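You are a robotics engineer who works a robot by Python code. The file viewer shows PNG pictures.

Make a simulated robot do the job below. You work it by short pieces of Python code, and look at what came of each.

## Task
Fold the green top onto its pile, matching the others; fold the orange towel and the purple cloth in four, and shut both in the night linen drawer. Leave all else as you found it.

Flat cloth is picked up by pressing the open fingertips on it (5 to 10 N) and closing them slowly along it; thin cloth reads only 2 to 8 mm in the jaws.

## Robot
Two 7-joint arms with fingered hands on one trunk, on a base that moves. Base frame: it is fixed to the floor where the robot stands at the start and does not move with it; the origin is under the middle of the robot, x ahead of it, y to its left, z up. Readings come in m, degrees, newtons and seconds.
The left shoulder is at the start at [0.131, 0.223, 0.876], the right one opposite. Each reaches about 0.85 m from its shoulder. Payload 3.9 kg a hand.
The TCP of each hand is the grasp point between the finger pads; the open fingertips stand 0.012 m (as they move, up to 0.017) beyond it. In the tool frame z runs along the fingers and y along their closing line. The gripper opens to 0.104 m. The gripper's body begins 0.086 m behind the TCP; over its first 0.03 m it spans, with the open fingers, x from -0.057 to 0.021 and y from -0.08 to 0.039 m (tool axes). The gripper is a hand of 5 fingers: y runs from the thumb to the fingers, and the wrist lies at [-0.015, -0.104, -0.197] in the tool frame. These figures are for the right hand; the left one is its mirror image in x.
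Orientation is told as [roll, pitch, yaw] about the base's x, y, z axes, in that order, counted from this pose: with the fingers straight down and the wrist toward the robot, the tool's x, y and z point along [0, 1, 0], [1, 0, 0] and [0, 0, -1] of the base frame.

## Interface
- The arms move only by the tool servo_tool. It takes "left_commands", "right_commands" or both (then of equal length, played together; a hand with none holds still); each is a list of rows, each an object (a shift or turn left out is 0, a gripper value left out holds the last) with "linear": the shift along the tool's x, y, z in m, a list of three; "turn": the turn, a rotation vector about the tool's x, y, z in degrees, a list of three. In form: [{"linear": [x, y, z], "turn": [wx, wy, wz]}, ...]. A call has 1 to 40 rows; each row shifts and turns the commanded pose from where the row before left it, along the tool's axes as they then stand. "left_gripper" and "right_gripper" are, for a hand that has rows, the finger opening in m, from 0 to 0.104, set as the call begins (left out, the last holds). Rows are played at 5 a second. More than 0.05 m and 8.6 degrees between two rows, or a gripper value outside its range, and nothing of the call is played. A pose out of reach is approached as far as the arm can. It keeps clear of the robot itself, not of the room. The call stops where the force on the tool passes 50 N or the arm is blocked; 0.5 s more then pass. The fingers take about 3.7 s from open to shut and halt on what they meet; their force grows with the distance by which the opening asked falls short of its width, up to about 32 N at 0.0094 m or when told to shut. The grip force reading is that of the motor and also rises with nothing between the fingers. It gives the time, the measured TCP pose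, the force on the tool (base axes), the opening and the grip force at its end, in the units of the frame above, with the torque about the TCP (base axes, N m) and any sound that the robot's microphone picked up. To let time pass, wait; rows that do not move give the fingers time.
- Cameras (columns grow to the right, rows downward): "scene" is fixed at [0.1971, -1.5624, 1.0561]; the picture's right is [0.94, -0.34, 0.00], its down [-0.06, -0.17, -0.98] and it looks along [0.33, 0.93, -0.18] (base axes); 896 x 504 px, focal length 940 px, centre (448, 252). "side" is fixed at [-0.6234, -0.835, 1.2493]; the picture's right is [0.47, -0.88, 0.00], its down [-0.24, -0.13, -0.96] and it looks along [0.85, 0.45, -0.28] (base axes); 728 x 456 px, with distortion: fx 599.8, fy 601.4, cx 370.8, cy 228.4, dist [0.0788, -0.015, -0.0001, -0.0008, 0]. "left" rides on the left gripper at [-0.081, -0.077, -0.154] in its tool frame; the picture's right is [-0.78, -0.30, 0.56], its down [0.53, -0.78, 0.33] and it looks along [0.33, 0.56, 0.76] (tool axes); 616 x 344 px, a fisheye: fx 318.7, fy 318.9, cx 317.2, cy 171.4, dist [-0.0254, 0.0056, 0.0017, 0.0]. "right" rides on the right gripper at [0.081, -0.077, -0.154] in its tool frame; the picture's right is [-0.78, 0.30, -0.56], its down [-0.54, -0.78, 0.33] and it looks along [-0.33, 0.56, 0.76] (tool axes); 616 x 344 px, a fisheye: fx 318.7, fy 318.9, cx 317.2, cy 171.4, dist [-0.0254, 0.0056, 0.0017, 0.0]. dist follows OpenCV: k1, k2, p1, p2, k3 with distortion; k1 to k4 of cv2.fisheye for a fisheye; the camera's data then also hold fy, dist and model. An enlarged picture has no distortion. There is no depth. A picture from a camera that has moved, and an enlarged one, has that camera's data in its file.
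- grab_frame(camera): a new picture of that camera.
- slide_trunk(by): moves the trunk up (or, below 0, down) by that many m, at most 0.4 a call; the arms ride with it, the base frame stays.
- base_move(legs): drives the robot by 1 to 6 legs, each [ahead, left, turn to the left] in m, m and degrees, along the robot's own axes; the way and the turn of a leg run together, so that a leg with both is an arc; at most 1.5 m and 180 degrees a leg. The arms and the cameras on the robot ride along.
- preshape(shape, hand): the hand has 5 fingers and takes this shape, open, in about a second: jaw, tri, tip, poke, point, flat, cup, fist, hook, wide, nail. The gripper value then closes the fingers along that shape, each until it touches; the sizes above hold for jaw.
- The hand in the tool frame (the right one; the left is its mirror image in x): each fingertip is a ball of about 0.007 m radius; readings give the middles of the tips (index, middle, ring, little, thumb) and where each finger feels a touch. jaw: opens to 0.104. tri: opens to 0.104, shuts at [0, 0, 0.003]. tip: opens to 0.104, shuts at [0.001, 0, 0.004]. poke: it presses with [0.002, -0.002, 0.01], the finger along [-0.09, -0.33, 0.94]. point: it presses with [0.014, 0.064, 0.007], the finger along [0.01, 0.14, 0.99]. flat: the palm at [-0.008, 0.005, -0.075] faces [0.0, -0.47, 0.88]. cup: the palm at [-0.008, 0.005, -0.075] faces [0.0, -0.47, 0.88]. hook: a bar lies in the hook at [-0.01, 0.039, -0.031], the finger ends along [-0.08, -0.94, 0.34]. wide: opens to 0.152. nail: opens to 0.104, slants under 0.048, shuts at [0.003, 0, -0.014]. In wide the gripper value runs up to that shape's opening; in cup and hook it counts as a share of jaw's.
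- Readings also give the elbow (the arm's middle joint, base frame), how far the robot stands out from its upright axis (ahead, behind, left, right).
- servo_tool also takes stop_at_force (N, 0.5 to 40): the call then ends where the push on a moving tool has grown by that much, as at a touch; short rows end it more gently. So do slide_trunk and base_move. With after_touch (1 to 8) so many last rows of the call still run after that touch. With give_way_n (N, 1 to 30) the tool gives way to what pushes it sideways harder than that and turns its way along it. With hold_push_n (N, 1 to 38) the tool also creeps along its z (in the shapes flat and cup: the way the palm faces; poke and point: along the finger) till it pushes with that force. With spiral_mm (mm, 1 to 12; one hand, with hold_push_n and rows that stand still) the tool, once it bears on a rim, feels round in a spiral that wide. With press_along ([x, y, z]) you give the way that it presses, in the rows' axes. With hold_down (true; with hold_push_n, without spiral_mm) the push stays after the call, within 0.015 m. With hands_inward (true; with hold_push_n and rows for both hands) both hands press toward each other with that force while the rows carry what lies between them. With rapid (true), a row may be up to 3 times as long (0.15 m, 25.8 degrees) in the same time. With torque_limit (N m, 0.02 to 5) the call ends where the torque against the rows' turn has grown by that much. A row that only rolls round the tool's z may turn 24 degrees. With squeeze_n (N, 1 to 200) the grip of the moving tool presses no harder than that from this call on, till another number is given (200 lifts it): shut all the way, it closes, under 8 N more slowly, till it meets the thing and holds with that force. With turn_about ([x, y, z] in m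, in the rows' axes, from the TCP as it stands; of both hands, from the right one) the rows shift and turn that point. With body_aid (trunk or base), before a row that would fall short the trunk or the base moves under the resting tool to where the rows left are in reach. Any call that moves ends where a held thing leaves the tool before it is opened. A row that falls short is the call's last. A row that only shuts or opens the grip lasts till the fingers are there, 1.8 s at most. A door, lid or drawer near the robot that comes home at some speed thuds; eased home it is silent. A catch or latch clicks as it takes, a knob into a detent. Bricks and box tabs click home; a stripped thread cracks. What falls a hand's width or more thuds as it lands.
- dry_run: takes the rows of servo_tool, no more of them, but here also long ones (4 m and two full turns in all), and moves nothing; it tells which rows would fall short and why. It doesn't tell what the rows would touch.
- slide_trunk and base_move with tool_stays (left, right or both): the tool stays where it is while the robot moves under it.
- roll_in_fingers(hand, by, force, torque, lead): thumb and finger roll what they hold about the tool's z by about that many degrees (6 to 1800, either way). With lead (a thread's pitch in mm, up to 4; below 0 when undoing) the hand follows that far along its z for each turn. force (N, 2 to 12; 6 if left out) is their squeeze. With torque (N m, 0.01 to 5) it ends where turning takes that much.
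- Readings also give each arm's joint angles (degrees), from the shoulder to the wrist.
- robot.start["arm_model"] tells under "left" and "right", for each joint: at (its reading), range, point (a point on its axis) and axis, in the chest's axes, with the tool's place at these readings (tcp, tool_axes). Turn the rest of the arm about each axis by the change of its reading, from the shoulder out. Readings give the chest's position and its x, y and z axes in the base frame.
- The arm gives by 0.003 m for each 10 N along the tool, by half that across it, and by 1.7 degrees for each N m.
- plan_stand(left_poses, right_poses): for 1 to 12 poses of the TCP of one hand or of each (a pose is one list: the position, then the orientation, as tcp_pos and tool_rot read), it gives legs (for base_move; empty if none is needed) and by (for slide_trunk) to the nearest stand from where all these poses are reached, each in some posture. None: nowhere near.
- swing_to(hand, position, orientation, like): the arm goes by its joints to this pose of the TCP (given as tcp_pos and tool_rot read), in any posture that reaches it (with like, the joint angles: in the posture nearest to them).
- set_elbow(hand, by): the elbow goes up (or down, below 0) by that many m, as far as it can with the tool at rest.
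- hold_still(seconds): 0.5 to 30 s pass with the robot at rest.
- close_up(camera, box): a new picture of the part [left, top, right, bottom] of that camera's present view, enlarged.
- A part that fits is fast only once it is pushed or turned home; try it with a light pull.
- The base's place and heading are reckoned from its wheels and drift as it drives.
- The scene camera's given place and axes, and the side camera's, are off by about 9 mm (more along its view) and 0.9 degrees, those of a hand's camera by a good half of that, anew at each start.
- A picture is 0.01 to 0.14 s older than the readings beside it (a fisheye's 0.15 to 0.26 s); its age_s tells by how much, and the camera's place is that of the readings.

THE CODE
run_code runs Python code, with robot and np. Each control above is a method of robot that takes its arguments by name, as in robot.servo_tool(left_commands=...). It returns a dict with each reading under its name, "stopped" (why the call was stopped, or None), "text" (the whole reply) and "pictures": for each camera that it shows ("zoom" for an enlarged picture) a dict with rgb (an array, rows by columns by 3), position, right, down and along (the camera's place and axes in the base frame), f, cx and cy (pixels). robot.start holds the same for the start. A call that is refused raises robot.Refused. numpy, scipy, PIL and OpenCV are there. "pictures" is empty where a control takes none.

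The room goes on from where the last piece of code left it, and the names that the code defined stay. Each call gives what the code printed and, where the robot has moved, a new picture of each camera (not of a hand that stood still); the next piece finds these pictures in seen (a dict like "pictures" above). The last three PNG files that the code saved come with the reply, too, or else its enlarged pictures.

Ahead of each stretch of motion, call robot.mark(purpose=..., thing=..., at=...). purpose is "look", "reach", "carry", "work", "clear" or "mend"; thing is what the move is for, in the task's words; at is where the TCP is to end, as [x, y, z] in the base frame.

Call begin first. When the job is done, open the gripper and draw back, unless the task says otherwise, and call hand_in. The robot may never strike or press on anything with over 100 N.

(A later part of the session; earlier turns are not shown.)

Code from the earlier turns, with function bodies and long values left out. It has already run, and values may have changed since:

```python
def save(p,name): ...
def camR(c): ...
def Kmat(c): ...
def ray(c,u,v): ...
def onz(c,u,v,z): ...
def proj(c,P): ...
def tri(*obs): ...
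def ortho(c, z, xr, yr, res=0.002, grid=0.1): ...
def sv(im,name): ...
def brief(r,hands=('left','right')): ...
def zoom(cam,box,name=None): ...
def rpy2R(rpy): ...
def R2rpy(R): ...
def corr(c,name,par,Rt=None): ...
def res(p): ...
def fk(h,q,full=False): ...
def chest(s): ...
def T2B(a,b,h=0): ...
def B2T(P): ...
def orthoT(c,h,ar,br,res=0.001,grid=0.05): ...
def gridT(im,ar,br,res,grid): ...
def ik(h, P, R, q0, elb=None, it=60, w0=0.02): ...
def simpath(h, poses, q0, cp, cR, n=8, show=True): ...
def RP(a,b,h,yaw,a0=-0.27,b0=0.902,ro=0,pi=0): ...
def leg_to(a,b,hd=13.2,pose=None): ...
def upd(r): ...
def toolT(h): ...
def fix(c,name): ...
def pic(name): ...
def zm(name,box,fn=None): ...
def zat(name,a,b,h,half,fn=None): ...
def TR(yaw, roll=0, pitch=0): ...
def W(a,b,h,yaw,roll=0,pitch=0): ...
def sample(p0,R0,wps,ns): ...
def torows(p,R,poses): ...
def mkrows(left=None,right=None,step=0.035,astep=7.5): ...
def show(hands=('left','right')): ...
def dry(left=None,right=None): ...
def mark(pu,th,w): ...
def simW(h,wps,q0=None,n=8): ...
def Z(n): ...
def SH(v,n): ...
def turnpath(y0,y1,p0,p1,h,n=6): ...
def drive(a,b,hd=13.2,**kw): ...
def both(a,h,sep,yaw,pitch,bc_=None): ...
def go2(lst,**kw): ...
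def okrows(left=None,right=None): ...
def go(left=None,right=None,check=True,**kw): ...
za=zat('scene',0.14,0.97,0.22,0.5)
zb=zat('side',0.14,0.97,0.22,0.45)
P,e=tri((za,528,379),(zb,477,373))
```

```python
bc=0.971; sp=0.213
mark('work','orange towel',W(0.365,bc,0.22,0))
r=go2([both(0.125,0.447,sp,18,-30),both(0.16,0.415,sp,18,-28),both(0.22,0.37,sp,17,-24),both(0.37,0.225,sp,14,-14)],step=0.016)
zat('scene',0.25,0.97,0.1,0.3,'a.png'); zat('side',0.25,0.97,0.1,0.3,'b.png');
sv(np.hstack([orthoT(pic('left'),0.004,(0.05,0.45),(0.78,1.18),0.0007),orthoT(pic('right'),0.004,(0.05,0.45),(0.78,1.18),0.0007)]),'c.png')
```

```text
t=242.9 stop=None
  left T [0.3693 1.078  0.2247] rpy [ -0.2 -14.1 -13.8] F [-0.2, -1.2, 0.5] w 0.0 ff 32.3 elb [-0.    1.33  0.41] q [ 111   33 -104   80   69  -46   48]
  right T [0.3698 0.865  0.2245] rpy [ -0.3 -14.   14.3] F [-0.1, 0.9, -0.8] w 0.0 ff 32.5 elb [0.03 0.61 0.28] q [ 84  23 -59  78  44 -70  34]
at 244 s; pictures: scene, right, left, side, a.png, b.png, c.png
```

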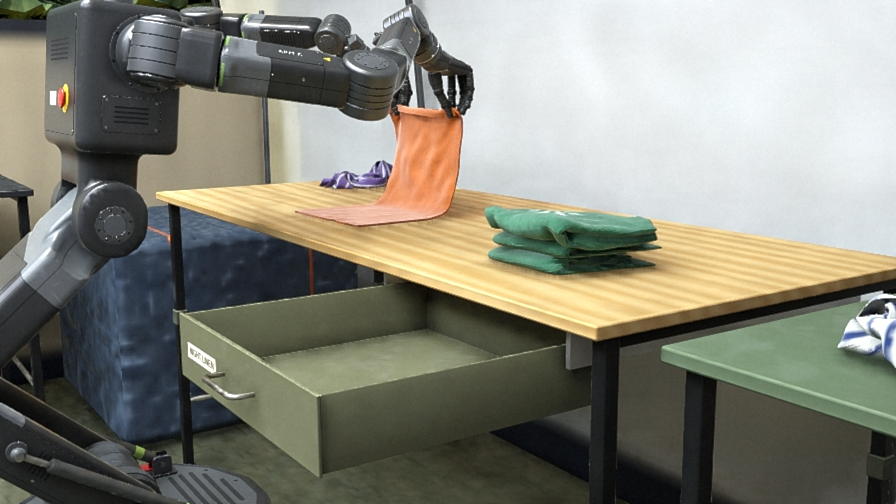

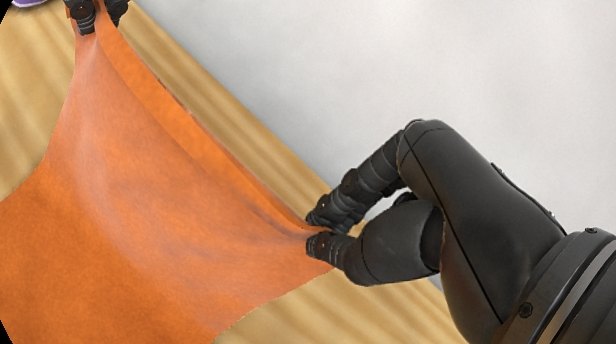

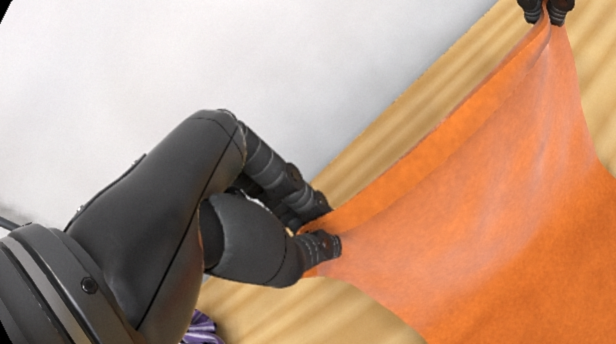

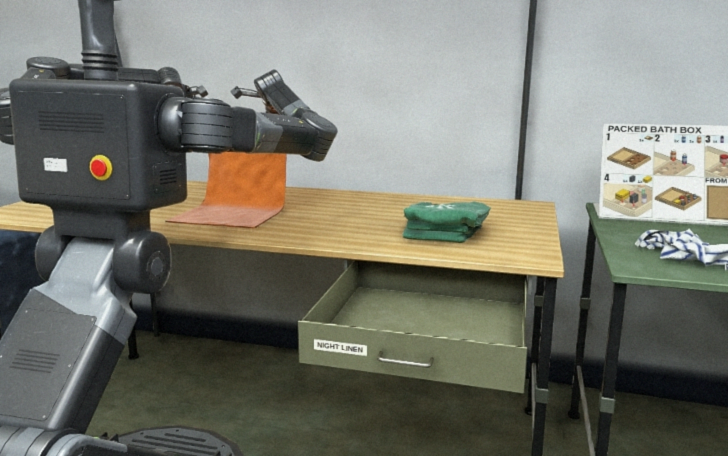

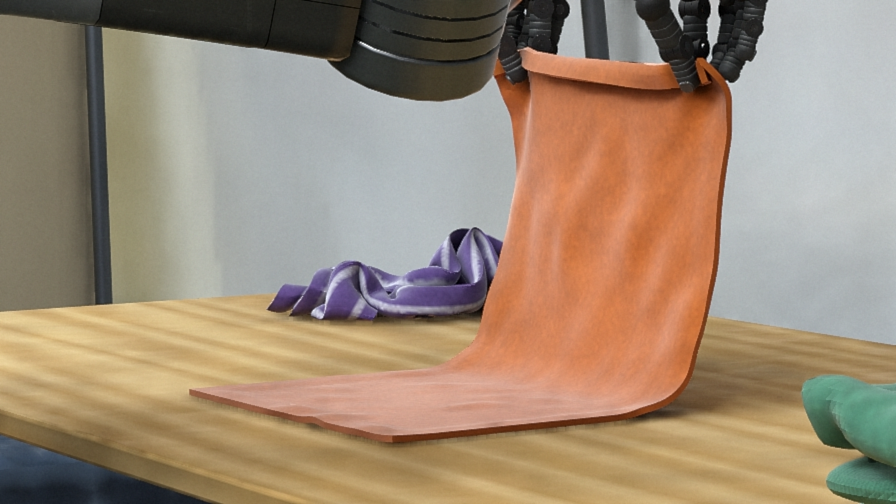

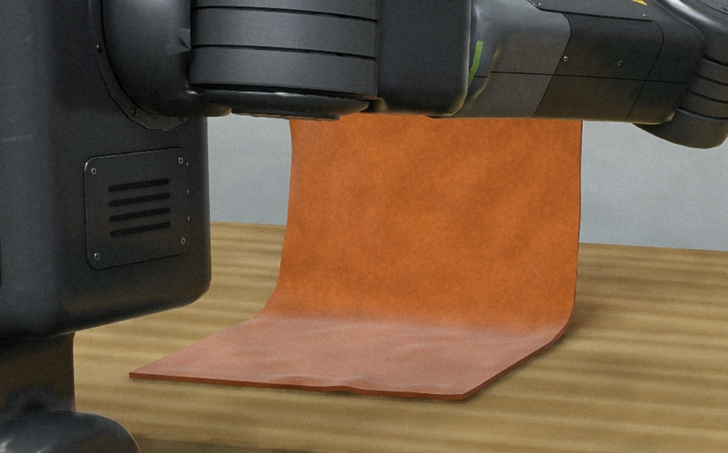

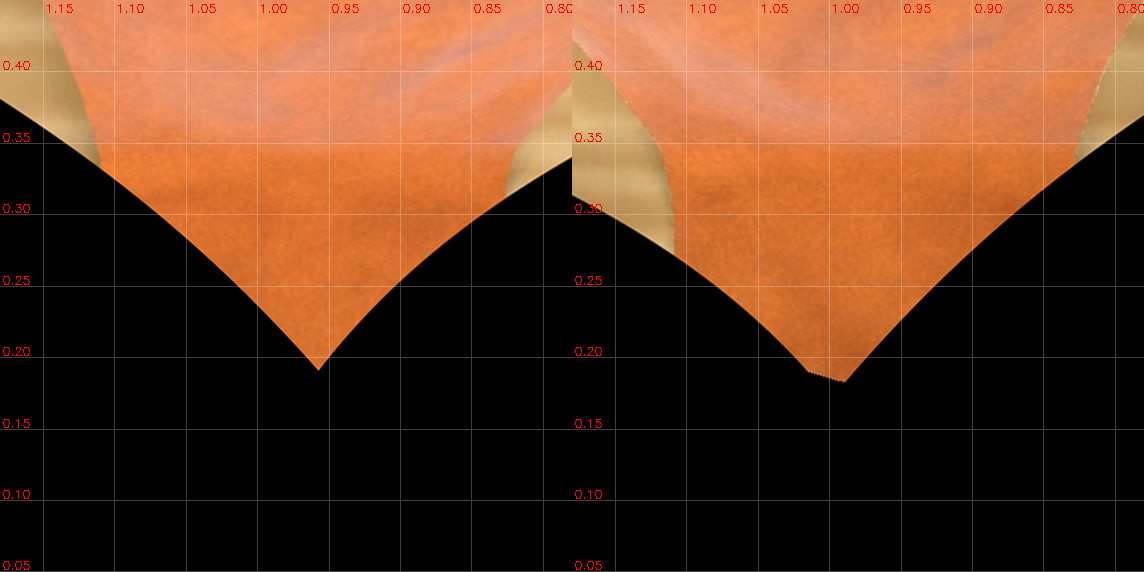

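```python
mark('work','orange towel',W(0.145,bc,0.03,0))
r=go2([both(0.30,0.19,sp,14,-18),both(0.215,0.115,sp,14,-26),both(0.165,0.055,sp,14,-32)],step=0.016)
zat('scene',0.22,0.97,0.03,0.2,'a.png'); zat('side',0.2,0.97,0.03,0.22,'b.png');
sv(np.hstack([orthoT(pic('left'),0.004,(0.05,0.45),(0.78,1.18),0.0007),orthoT(pic('right'),0.004,(0.05,0.45),(0.78,1.18),0.0007)]),'c.png')
```

```text
t=248.8 stop=None
  left T [0.1661 1.0791 0.0549] rpy [  0.2 -31.9 -14.1] F [-0.4, -1.0, 0.5] w 0.0 ff 32.5 elb [-0.07  1.42  0.27] q [  82   52 -111  129  -13  -65  101]
  right T [0.1665 0.8658 0.0558] rpy [  0.2 -32.2  13.6] F [0.3, 0.5, -1.1] w 0.0 ff 32.3 elb [-0.11  0.52  0.14] q [ 45  42 -69 127 -12 -67  71]
at 249 s; pictures: scene, right, left, side, a.png, b.png, c.png
```

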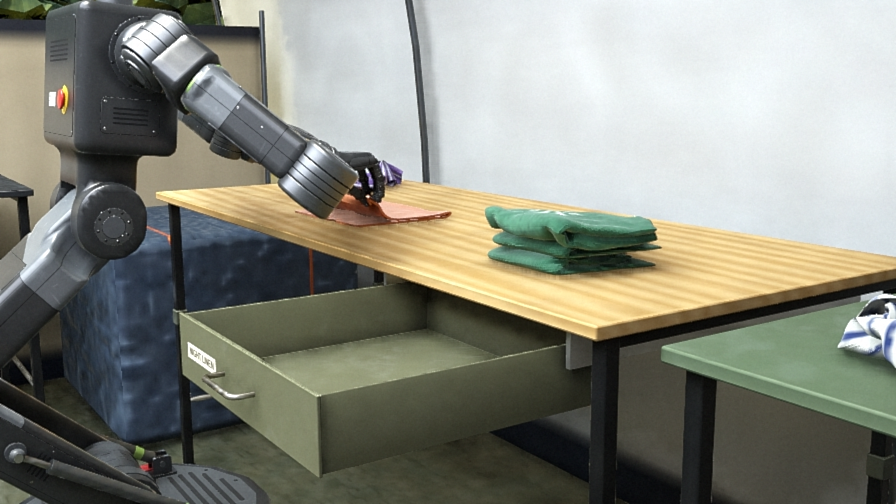

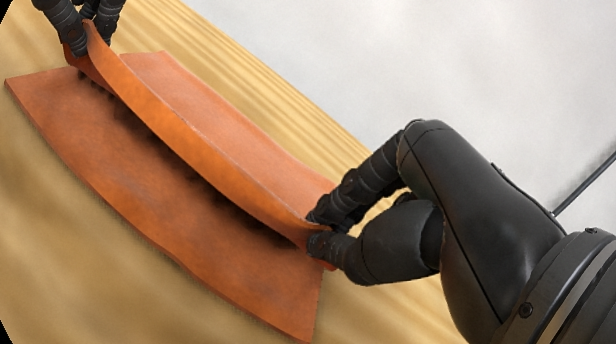

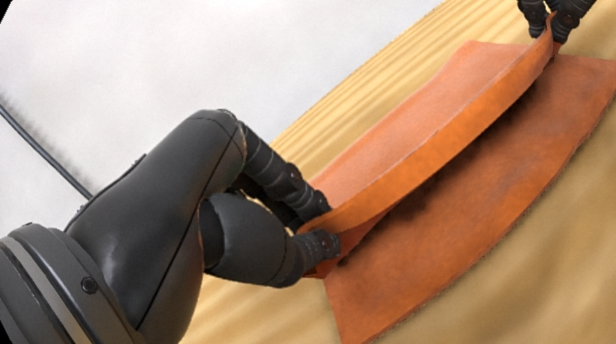

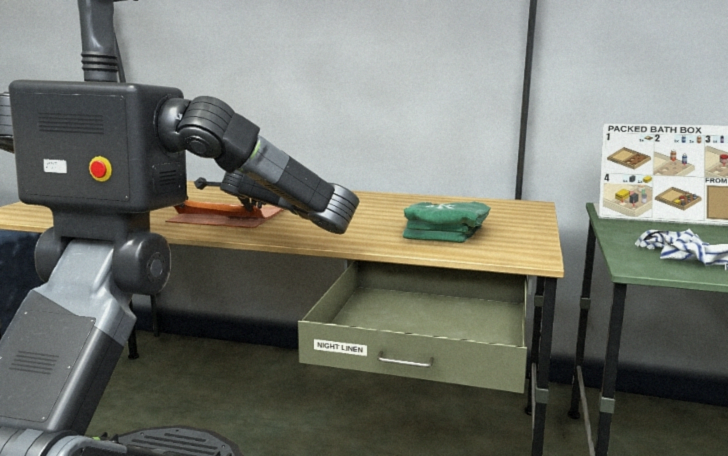

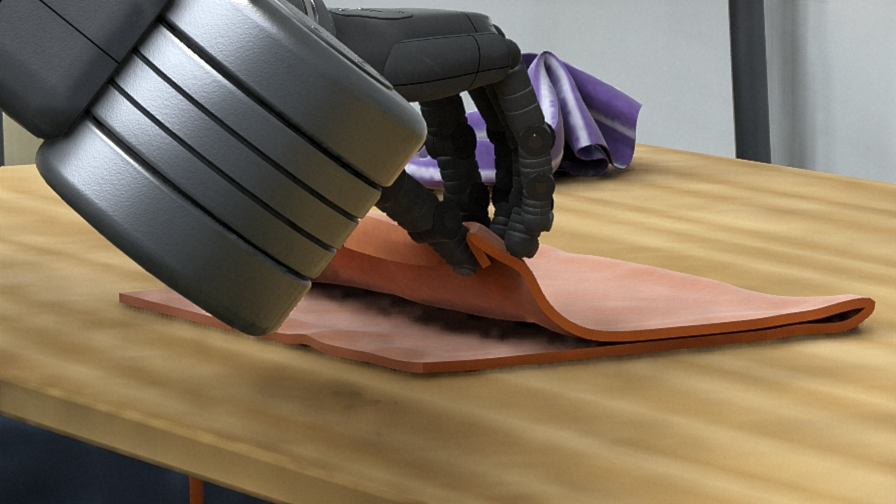

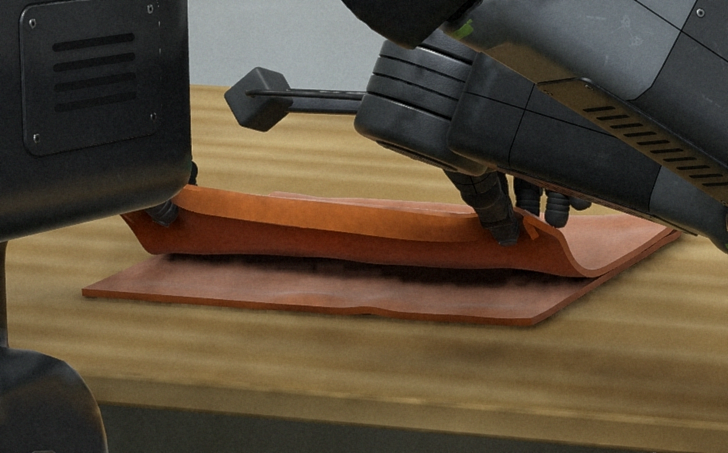

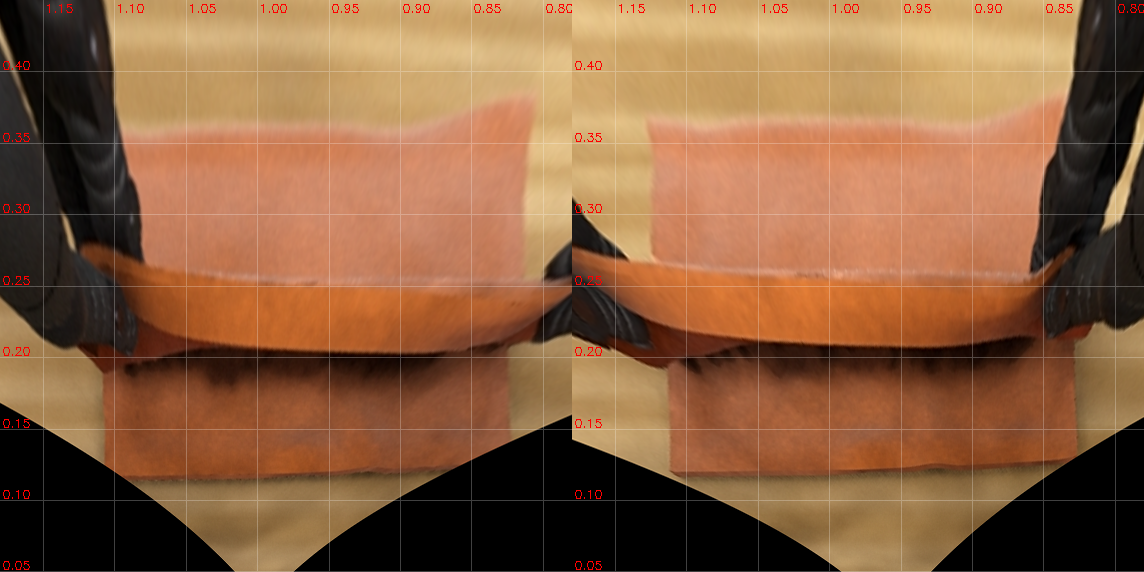

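```python
r=go(left=[W(0.140,1.077,0.030,-13,0,-33)],right=[W(0.147,0.864,0.030,15,0,-33)],step=0.009)
mark('clear','orange towel',W(0.12,bc,0.18,0))
r=go(left=[W(0.140,1.077,0.032,-13,0,-33)]*4+[W(0.112,1.08,0.052,-15,0,-32),W(0.14,1.13,0.17,-40,0,-8)],right=[W(0.147,0.864,0.032,15,0,-33)]*4+[W(0.119,0.861,0.052,17,0,-32),W(0.14,0.80,0.17,40,0,-8)],lg=0.035,rg=0.035,step=[0.01]*5+[0.03])
zat('scene',0.22,0.97,0.02,0.2,'a.png'); zat('side',0.2,0.97,0.02,0.22,'b.png');
sv(np.hstack([orthoT(pic('left'),0.008,(0.05,0.45),(0.78,1.18),0.0007),orthoT(pic('right'),0.008,(0.05,0.45),(0.78,1.18),0.0007)]),'c.png')
```

```text
t=250.2 stop=None
  left T [0.1389 1.0771 0.0296] rpy [  0.3 -33.1 -13.2] F [-0.1, -0.9, 0.6] w 0.0 ff 31.4 elb [-0.08  1.42  0.25] q [  75   52 -113  130  -22  -70  104]
  right T [0.1462 0.8636 0.0301] rpy [  0.2 -32.8  15.1] F [0.9, 0.9, -1.3] w 0.0 ff 32.1 elb [-0.13  0.51  0.13] q [ 40  44 -72 128 -19 -63  75]
t=254.0 stop=None
  left T [0.1414 1.1308 0.1703] rpy [ -0.1  -7.9 -40.1] F [-0.4, -0.3, 0.0] w 0.036 ff 0.0 elb [-0.14  1.46  0.4 ] q [ 126   64 -122  124   81  -37   25]
  right T [0.1401 0.8002 0.1694] rpy [-0.4 -8.  39.7] F [0.1, 0.3, -0.6] w 0.0349 ff 0.0 elb [-0.1   0.45  0.29] q [ 79  60 -67 125  69 -61  27]
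at 254 s; pictures: scene, right, left, side, a.png, b.png, c.png
```

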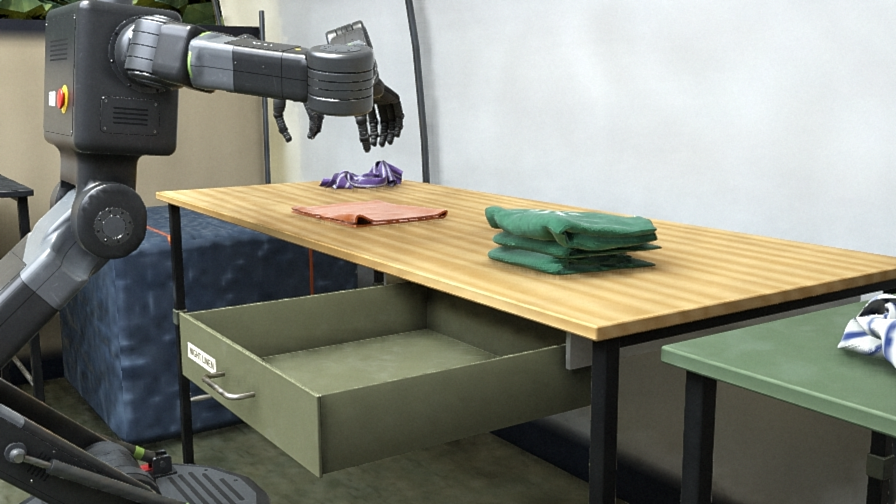

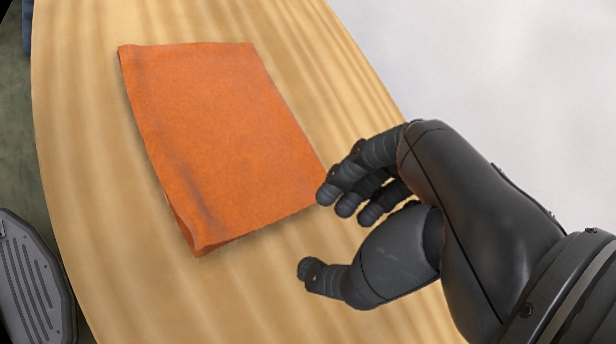

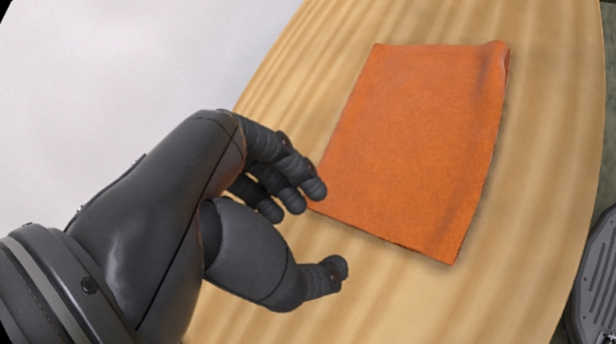

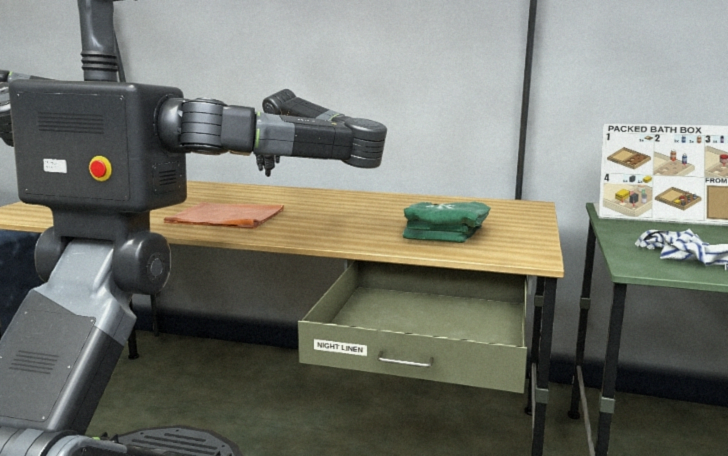

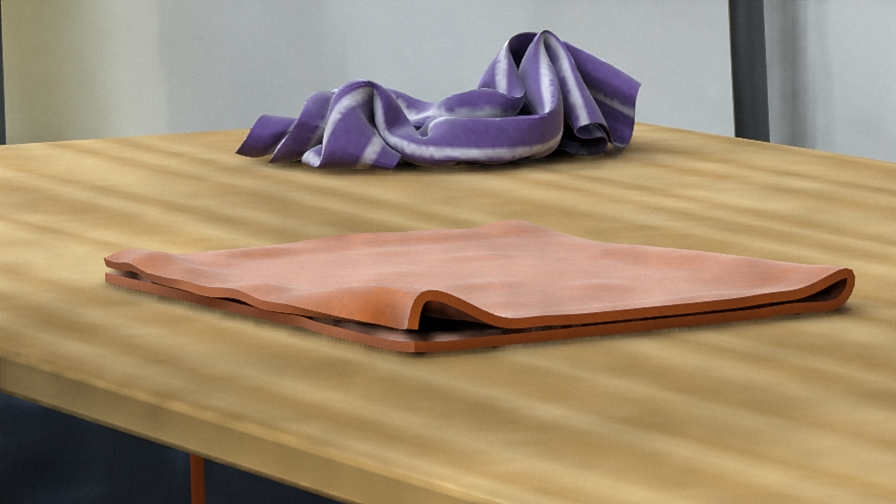

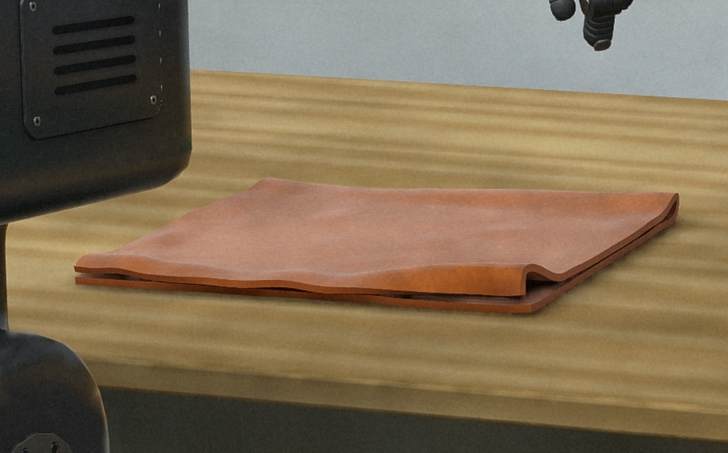

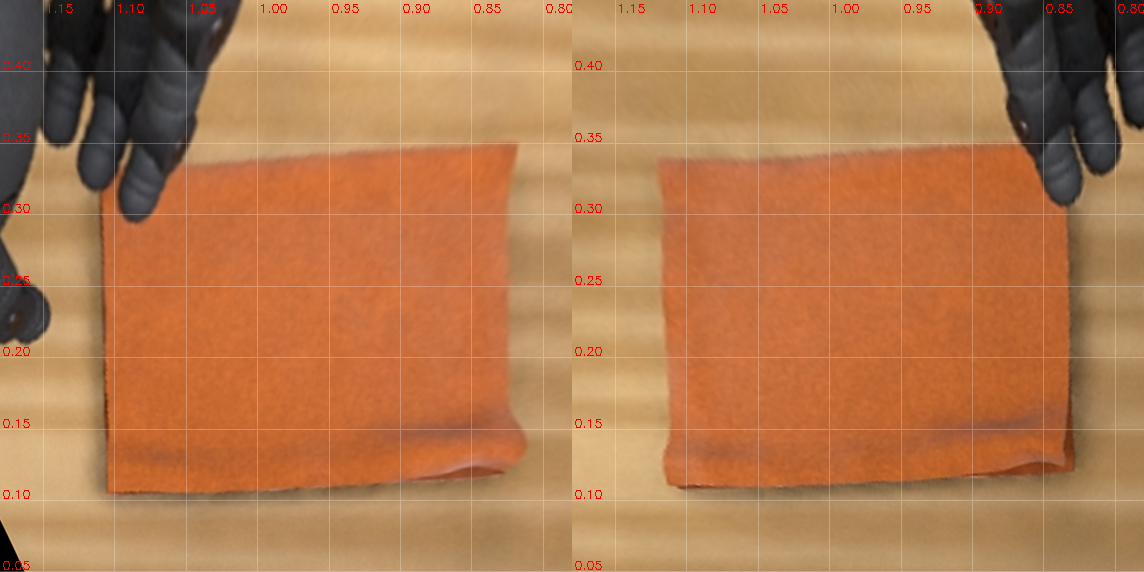

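```python
gl=W(0.298,1.100,0.03,-86,0,-6); gr=W(0.134,1.096,0.03,86,0,6)
mark('reach','orange towel',gl)
r=go(left=[W(0.285,1.11,0.09,-80,0,-6),gl],right=[W(0.135,1.06,0.10,80,0,4),gr],lg=0.05,rg=0.05,step=[0.03,0.015])
sv(np.hstack([orthoT(pic('left'),0.009,(0.22,0.38),(1.02,1.18),0.0003,0.02),orthoT(pic('right'),0.009,(0.06,0.22),(1.02,1.18),0.0003,0.02)]),'c.png')
```

```text
t=258.1 stop=None
  left T [0.2977 1.1003 0.0294] rpy [  0.   -6.  -85.8] F [-0.5, -0.2, 0.1] w 0.0492 ff 0.1 elb [0.02 1.31 0.29] q [ 87  28 -96  48 135 -64 -81]
  right T [0.1329 1.0972 0.0312] rpy [ 0.2  5.7 86.4] F [0.2, -0.1, 0.2] w 0.0486 ff 0.1 elb [0.04 0.73 0.23] q [ 77   3 -82  78  78 -62 -15]
at 258 s; pictures: scene, right, left, side, c.png
```

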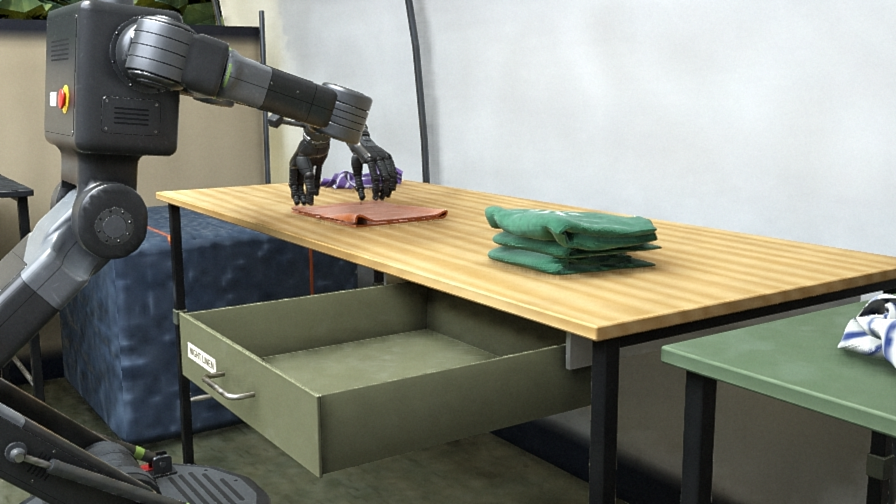

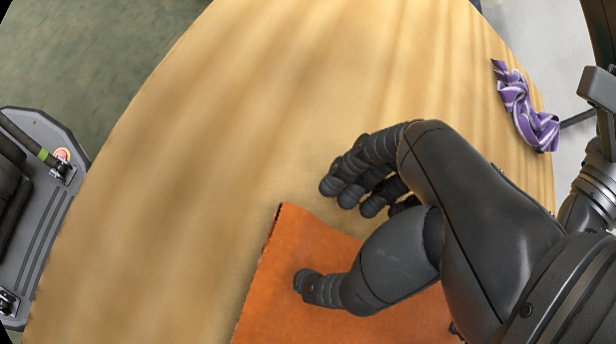

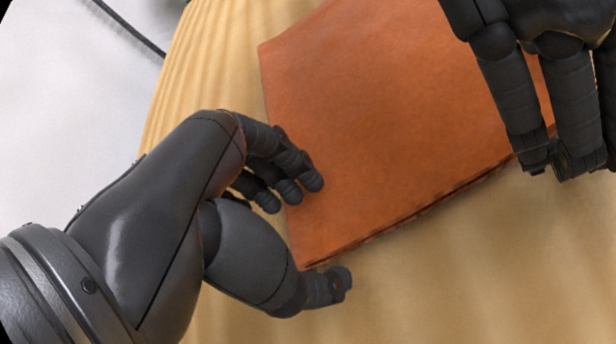

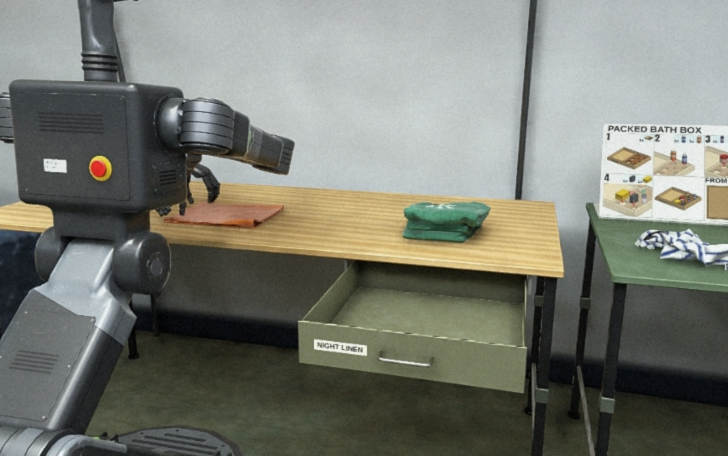

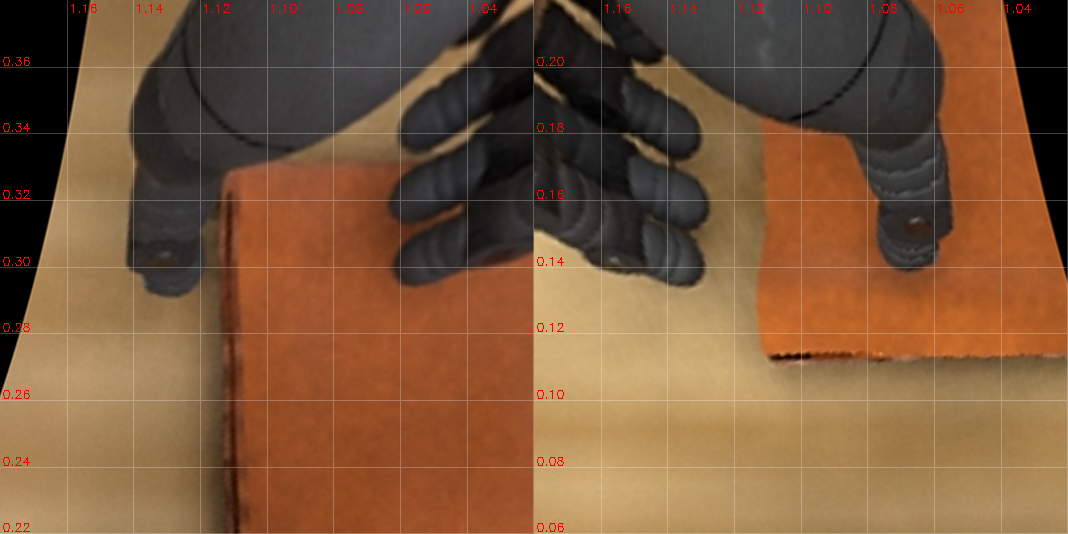

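```python
r=upd(robot.servo_tool(left_commands=Z(8),right_commands=Z(8),hold_push_n=8)); show(); print(r.get('left_touch'),r.get('right_touch'),r['left_moment'],r['right_moment'])
mark('work','orange towel',gl)
r=upd(robot.servo_tool(left_commands=SH([0,0.012,0.003],8)+Z(3),right_commands=SH([0,-0.012,0.003],8)+Z(3),left_gripper=0.0,right_gripper=0.0,hold_push_n=8)); show()
print(r['left_fingertips'],r['right_fingertips'])
zm('right',[230,150,390,310],'a.png'); zm('left',[250,140,410,300],'b.png');
```

```text
t=259.9 stop=None
  left T [0.2983 1.0986 0.0189] rpy [  0.1  -5.8 -85.7] F [-1.4, 0.5, 9.9] w 0.0499 ff 0.1 elb [0.02 1.3  0.28] q [ 85  27 -96  46 134 -64 -82]
  right T [0.1323 1.0961 0.0175] rpy [ 0.2  5.1 86.3] F [0.4, -0.7, 7.9] w 0.0499 ff 0.1 elb [0.03 0.72 0.22] q [ 76   3 -82  78  78 -61 -16]
[None, None, None, None, [-0.0033, -0.0371, 0.0114]] [[0.0096, 0.0333, 0.0125], [-0.0077, 0.0309, 0.0114], None, None, None] [0.31, 0.09, 0.02] [0.21, 0.1, 0.01]
t=262.7 stop=None
  left T [0.2981 1.0844 0.0193] rpy [  0.1  -6.7 -86. ] F [-3.0, -1.5, 9.2] w 0.0 ff 32.0 elb [0.02 1.3  0.28] q [ 85  26 -95  46 134 -63 -82]
  right T [0.1316 1.0848 0.0176] rpy [ 0.1  5.6 86.4] F [0.0, 1.9, 7.6] w 0.0 ff 5.9 elb [0.03 0.72 0.22] q [ 76   5 -82  79  78 -61 -16]
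[[-0.0056, 0.0089, 0.0044], [0.0131, 0.0068, 0.0038], [0.0285, -0.0002, 0.0003], [0.0434, 0.0017, -0.0119], [-0.0006, -0.0091, 0.0019]] [[0.006, 0.0067, 0.0049], [-0.0125, 0.003, 0.0045], [-0.028, 0.0004, 0.0016], [-0.0424, 0.0017, -0.0125], [-0.001, -0.018, 0.0041]]
at 263 s; pictures: scene, right, left, side, a.png, b.png
```

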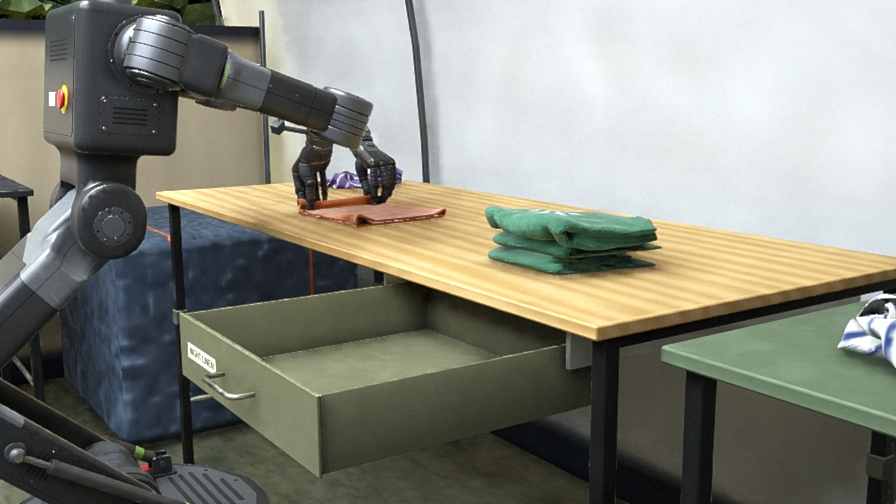

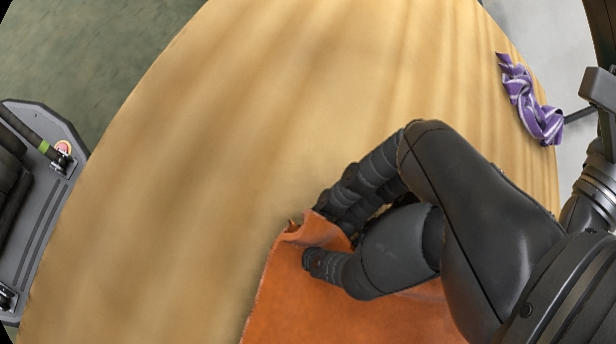

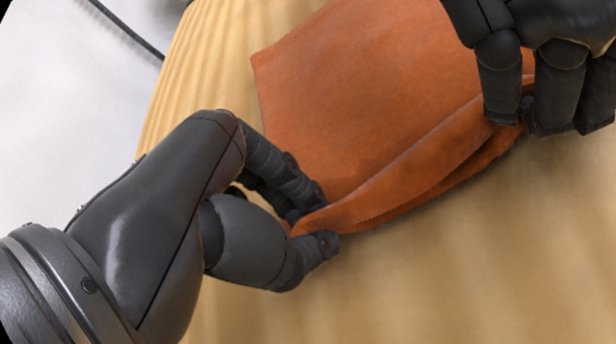

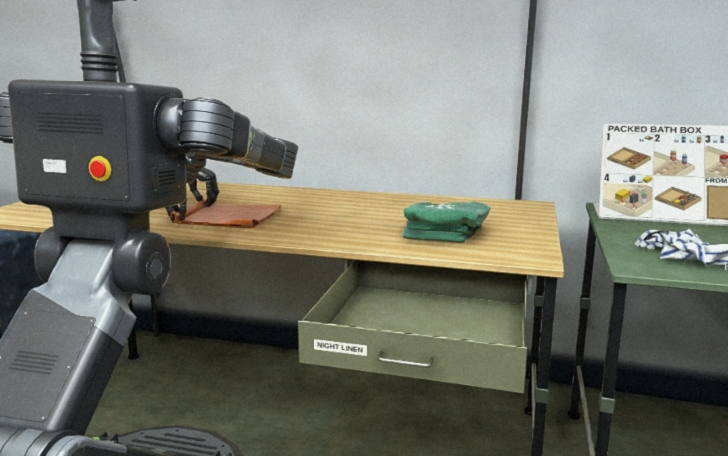

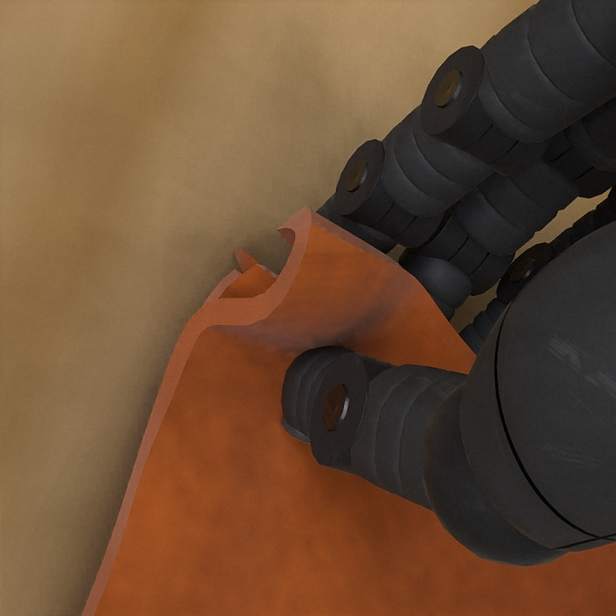

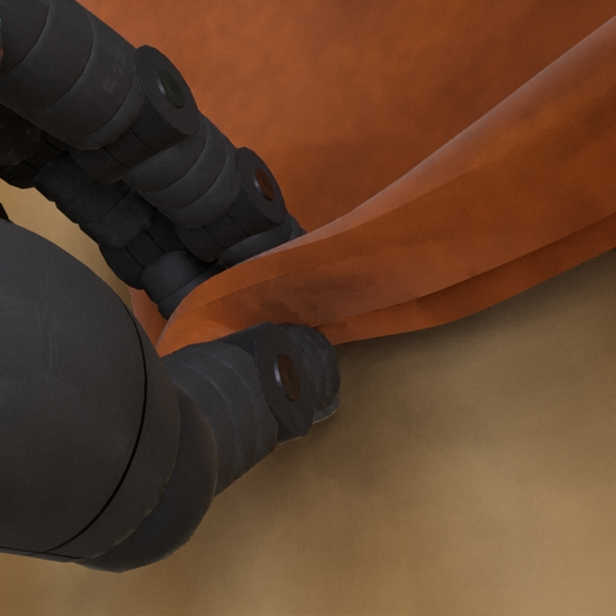

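```python
r=upd(robot.servo_tool(right_commands=Z(5),right_gripper=0.0,hold_push_n=6)); show(['right']); print(r['right_fingertips'])
zm('right',[230,150,390,310],'a.png')
mark('carry','orange towel',W(0.215,1.05,0.08,0))
r=go(left=[W(0.298,1.075,0.04,-86,0,-5),W(0.298,1.05,0.085,-86,0,-3)],right=[W(0.132,1.075,0.04,86,0,5),W(0.132,1.05,0.085,86,0,3)],step=0.012)
zat('scene',0.2,1.03,0.04,0.16,'b.png'); zm('right',[210,140,400,330],'c.png');
```

```text
t=263.9 stop=None
  right T [0.1323 1.0831 0.0181] rpy [ 0.   5.6 86.3] F [1.2, 0.1, 6.5] w 0.0 ff 32.0 elb [0.03 0.71 0.22] q [ 76   5 -82  80  78 -61 -16]
[[0.006, 0.0015, 0.0038], [-0.0108, 0.002, 0.0052], [-0.028, 0.0004, 0.0016], [-0.0424, 0.0017, -0.0125], [0.0001, -0.0132, 0.003]]
t=266.0 stop=None
  left T [0.2976 1.0515 0.0779] rpy [ -0.5  -2.6 -85.9] F [-1.4, -0.7, -0.1] w 0.0 ff 32.6 elb [0.03 1.29 0.32] q [ 93  24 -98  52 131 -63 -70]
  right T [0.1315 1.0501 0.0822] rpy [ 0.   3.5 85.9] F [1.1, 0.6, -0.4] w 0.0 ff 32.9 elb [0.04 0.67 0.25] q [ 79  12 -77  89  81 -66 -13]
  !! left short by 0.007 t: 266.0
left_tcp_pos: [0.7911, 0.4737, 0.8546]
left_tool_rot: [-0.5, -2.6, -72.7]
left_contact_force: [-1.4, -0.7, -0.1]
left_moment: [0.01, -0.06, 0.03]
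left_grip_width: 0.0
left_finger_force: 32.6
left_shape: jaw
left_fingertips: [[-0.0079, 0.0083, 0.0051], [0.0097, 0.006, 0.0045], [0.0285, -0.0002, 0.0003], [0.0434, 0.0017, -0.0119], [-0.0048, -0.0084, 0.0014]]
left_joint angles: [93.0, 24.2,
at 267 s; pictures: scene, right, left, side, a.png, b.png, c.png
```

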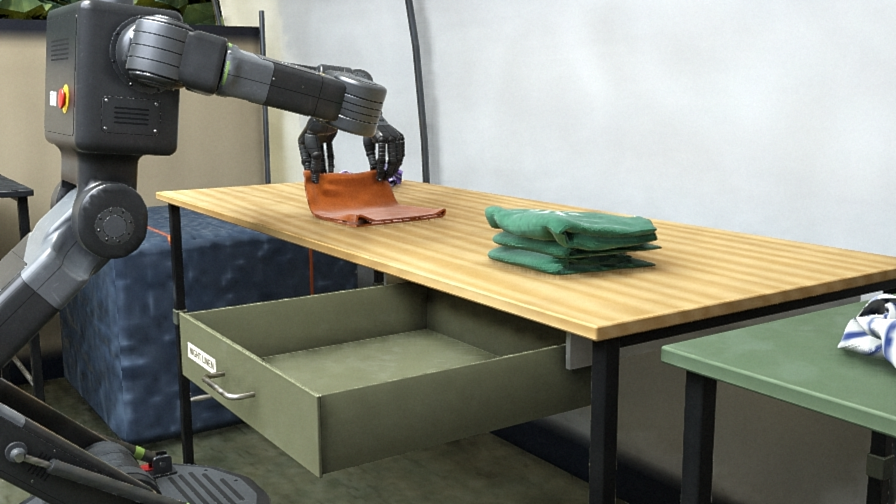

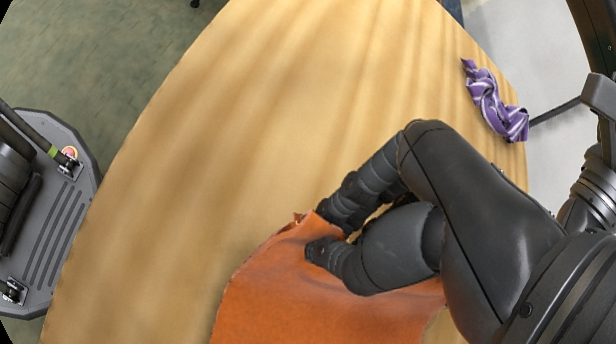

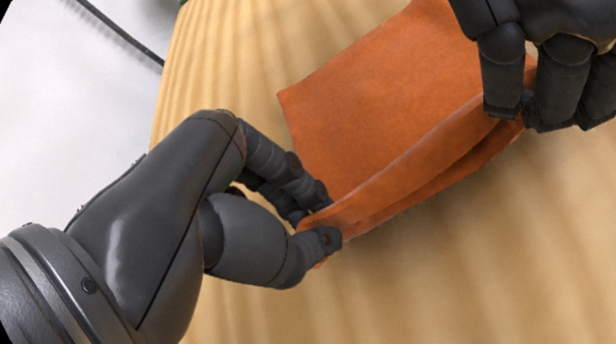

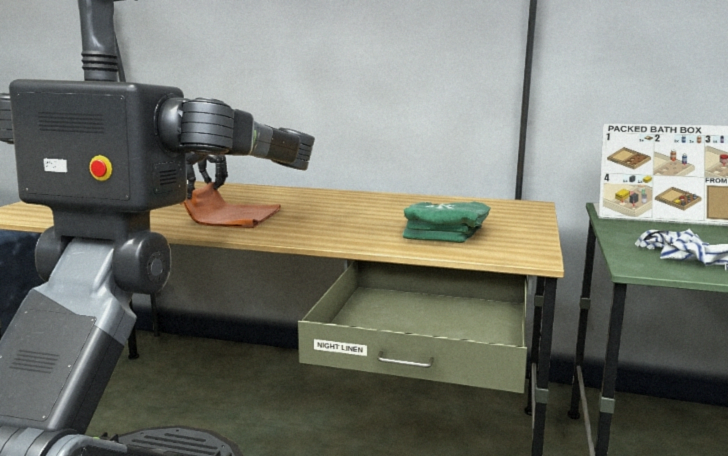

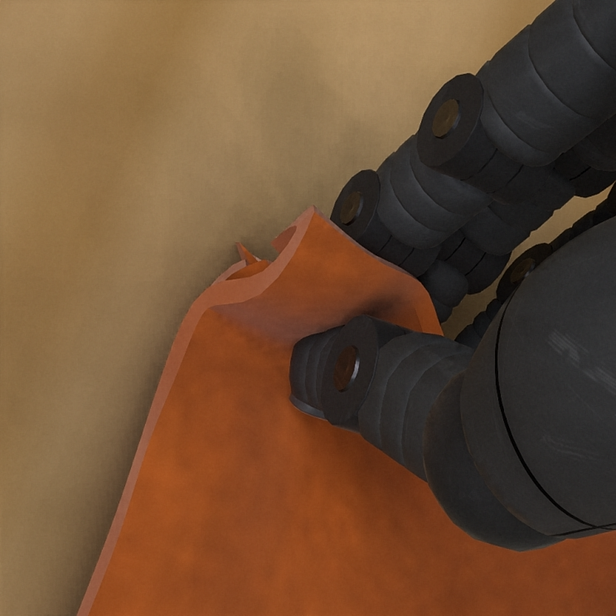

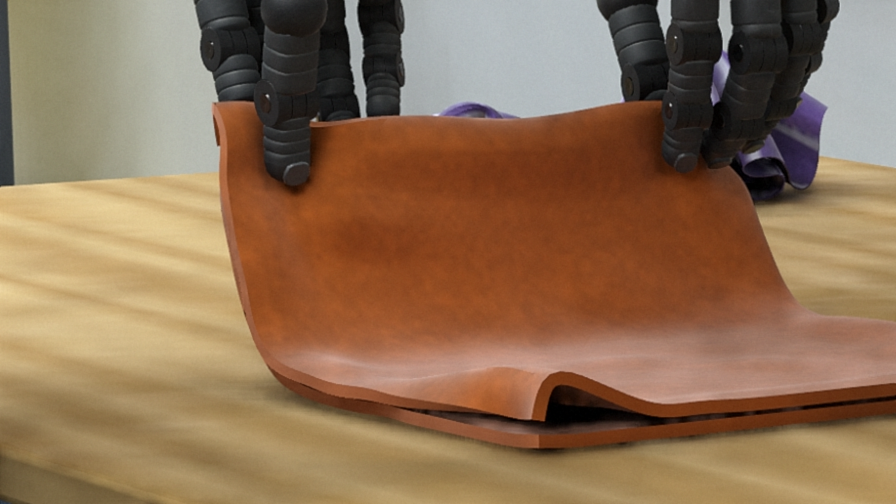

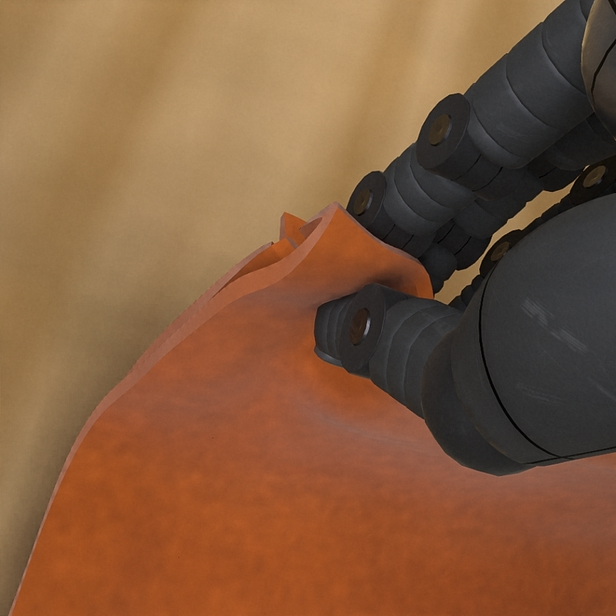

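```python
def ab(a,b,h,sep=0.165,pl=0,pr=0,yl=-86,yr=86): return W(a+sep/2,b,h,yl,0,pl),W(a-sep/2,b,h,yr,0,pr)
mark('carry','orange towel',W(-0.18,0.36,0.29,0))
r=go2([ab(0.213,0.97,0.19),ab(0.19,0.92,0.26),ab(0.15,0.90,0.30)],step=0.016)
za=zat('scene',0.15,0.9,0.15,0.3,'a.png'); zb=zat('side',0.15,0.9,0.15,0.3,'b.png')
```

```text
t=272.0 stop=None
  left T [0.2305 0.8992 0.3009] rpy [  0.3   0.1 -86.1] F [-0.7, -0.6, -0.2] w 0.0 ff 32.3 elb [0.03 1.22 0.45] q [117  12 -96  61 131 -69 -39]
  right T [0.0669 0.8988 0.2995] rpy [ 0.3 -0.2 86. ] F [0.7, 0.4, -0.7] w 0.0 ff 31.7 elb [-0.    0.54  0.34] q [ 96  36 -58 110 108 -83  -8]
at 273 s; pictures: scene, right, left, side, a.png, b.png
```

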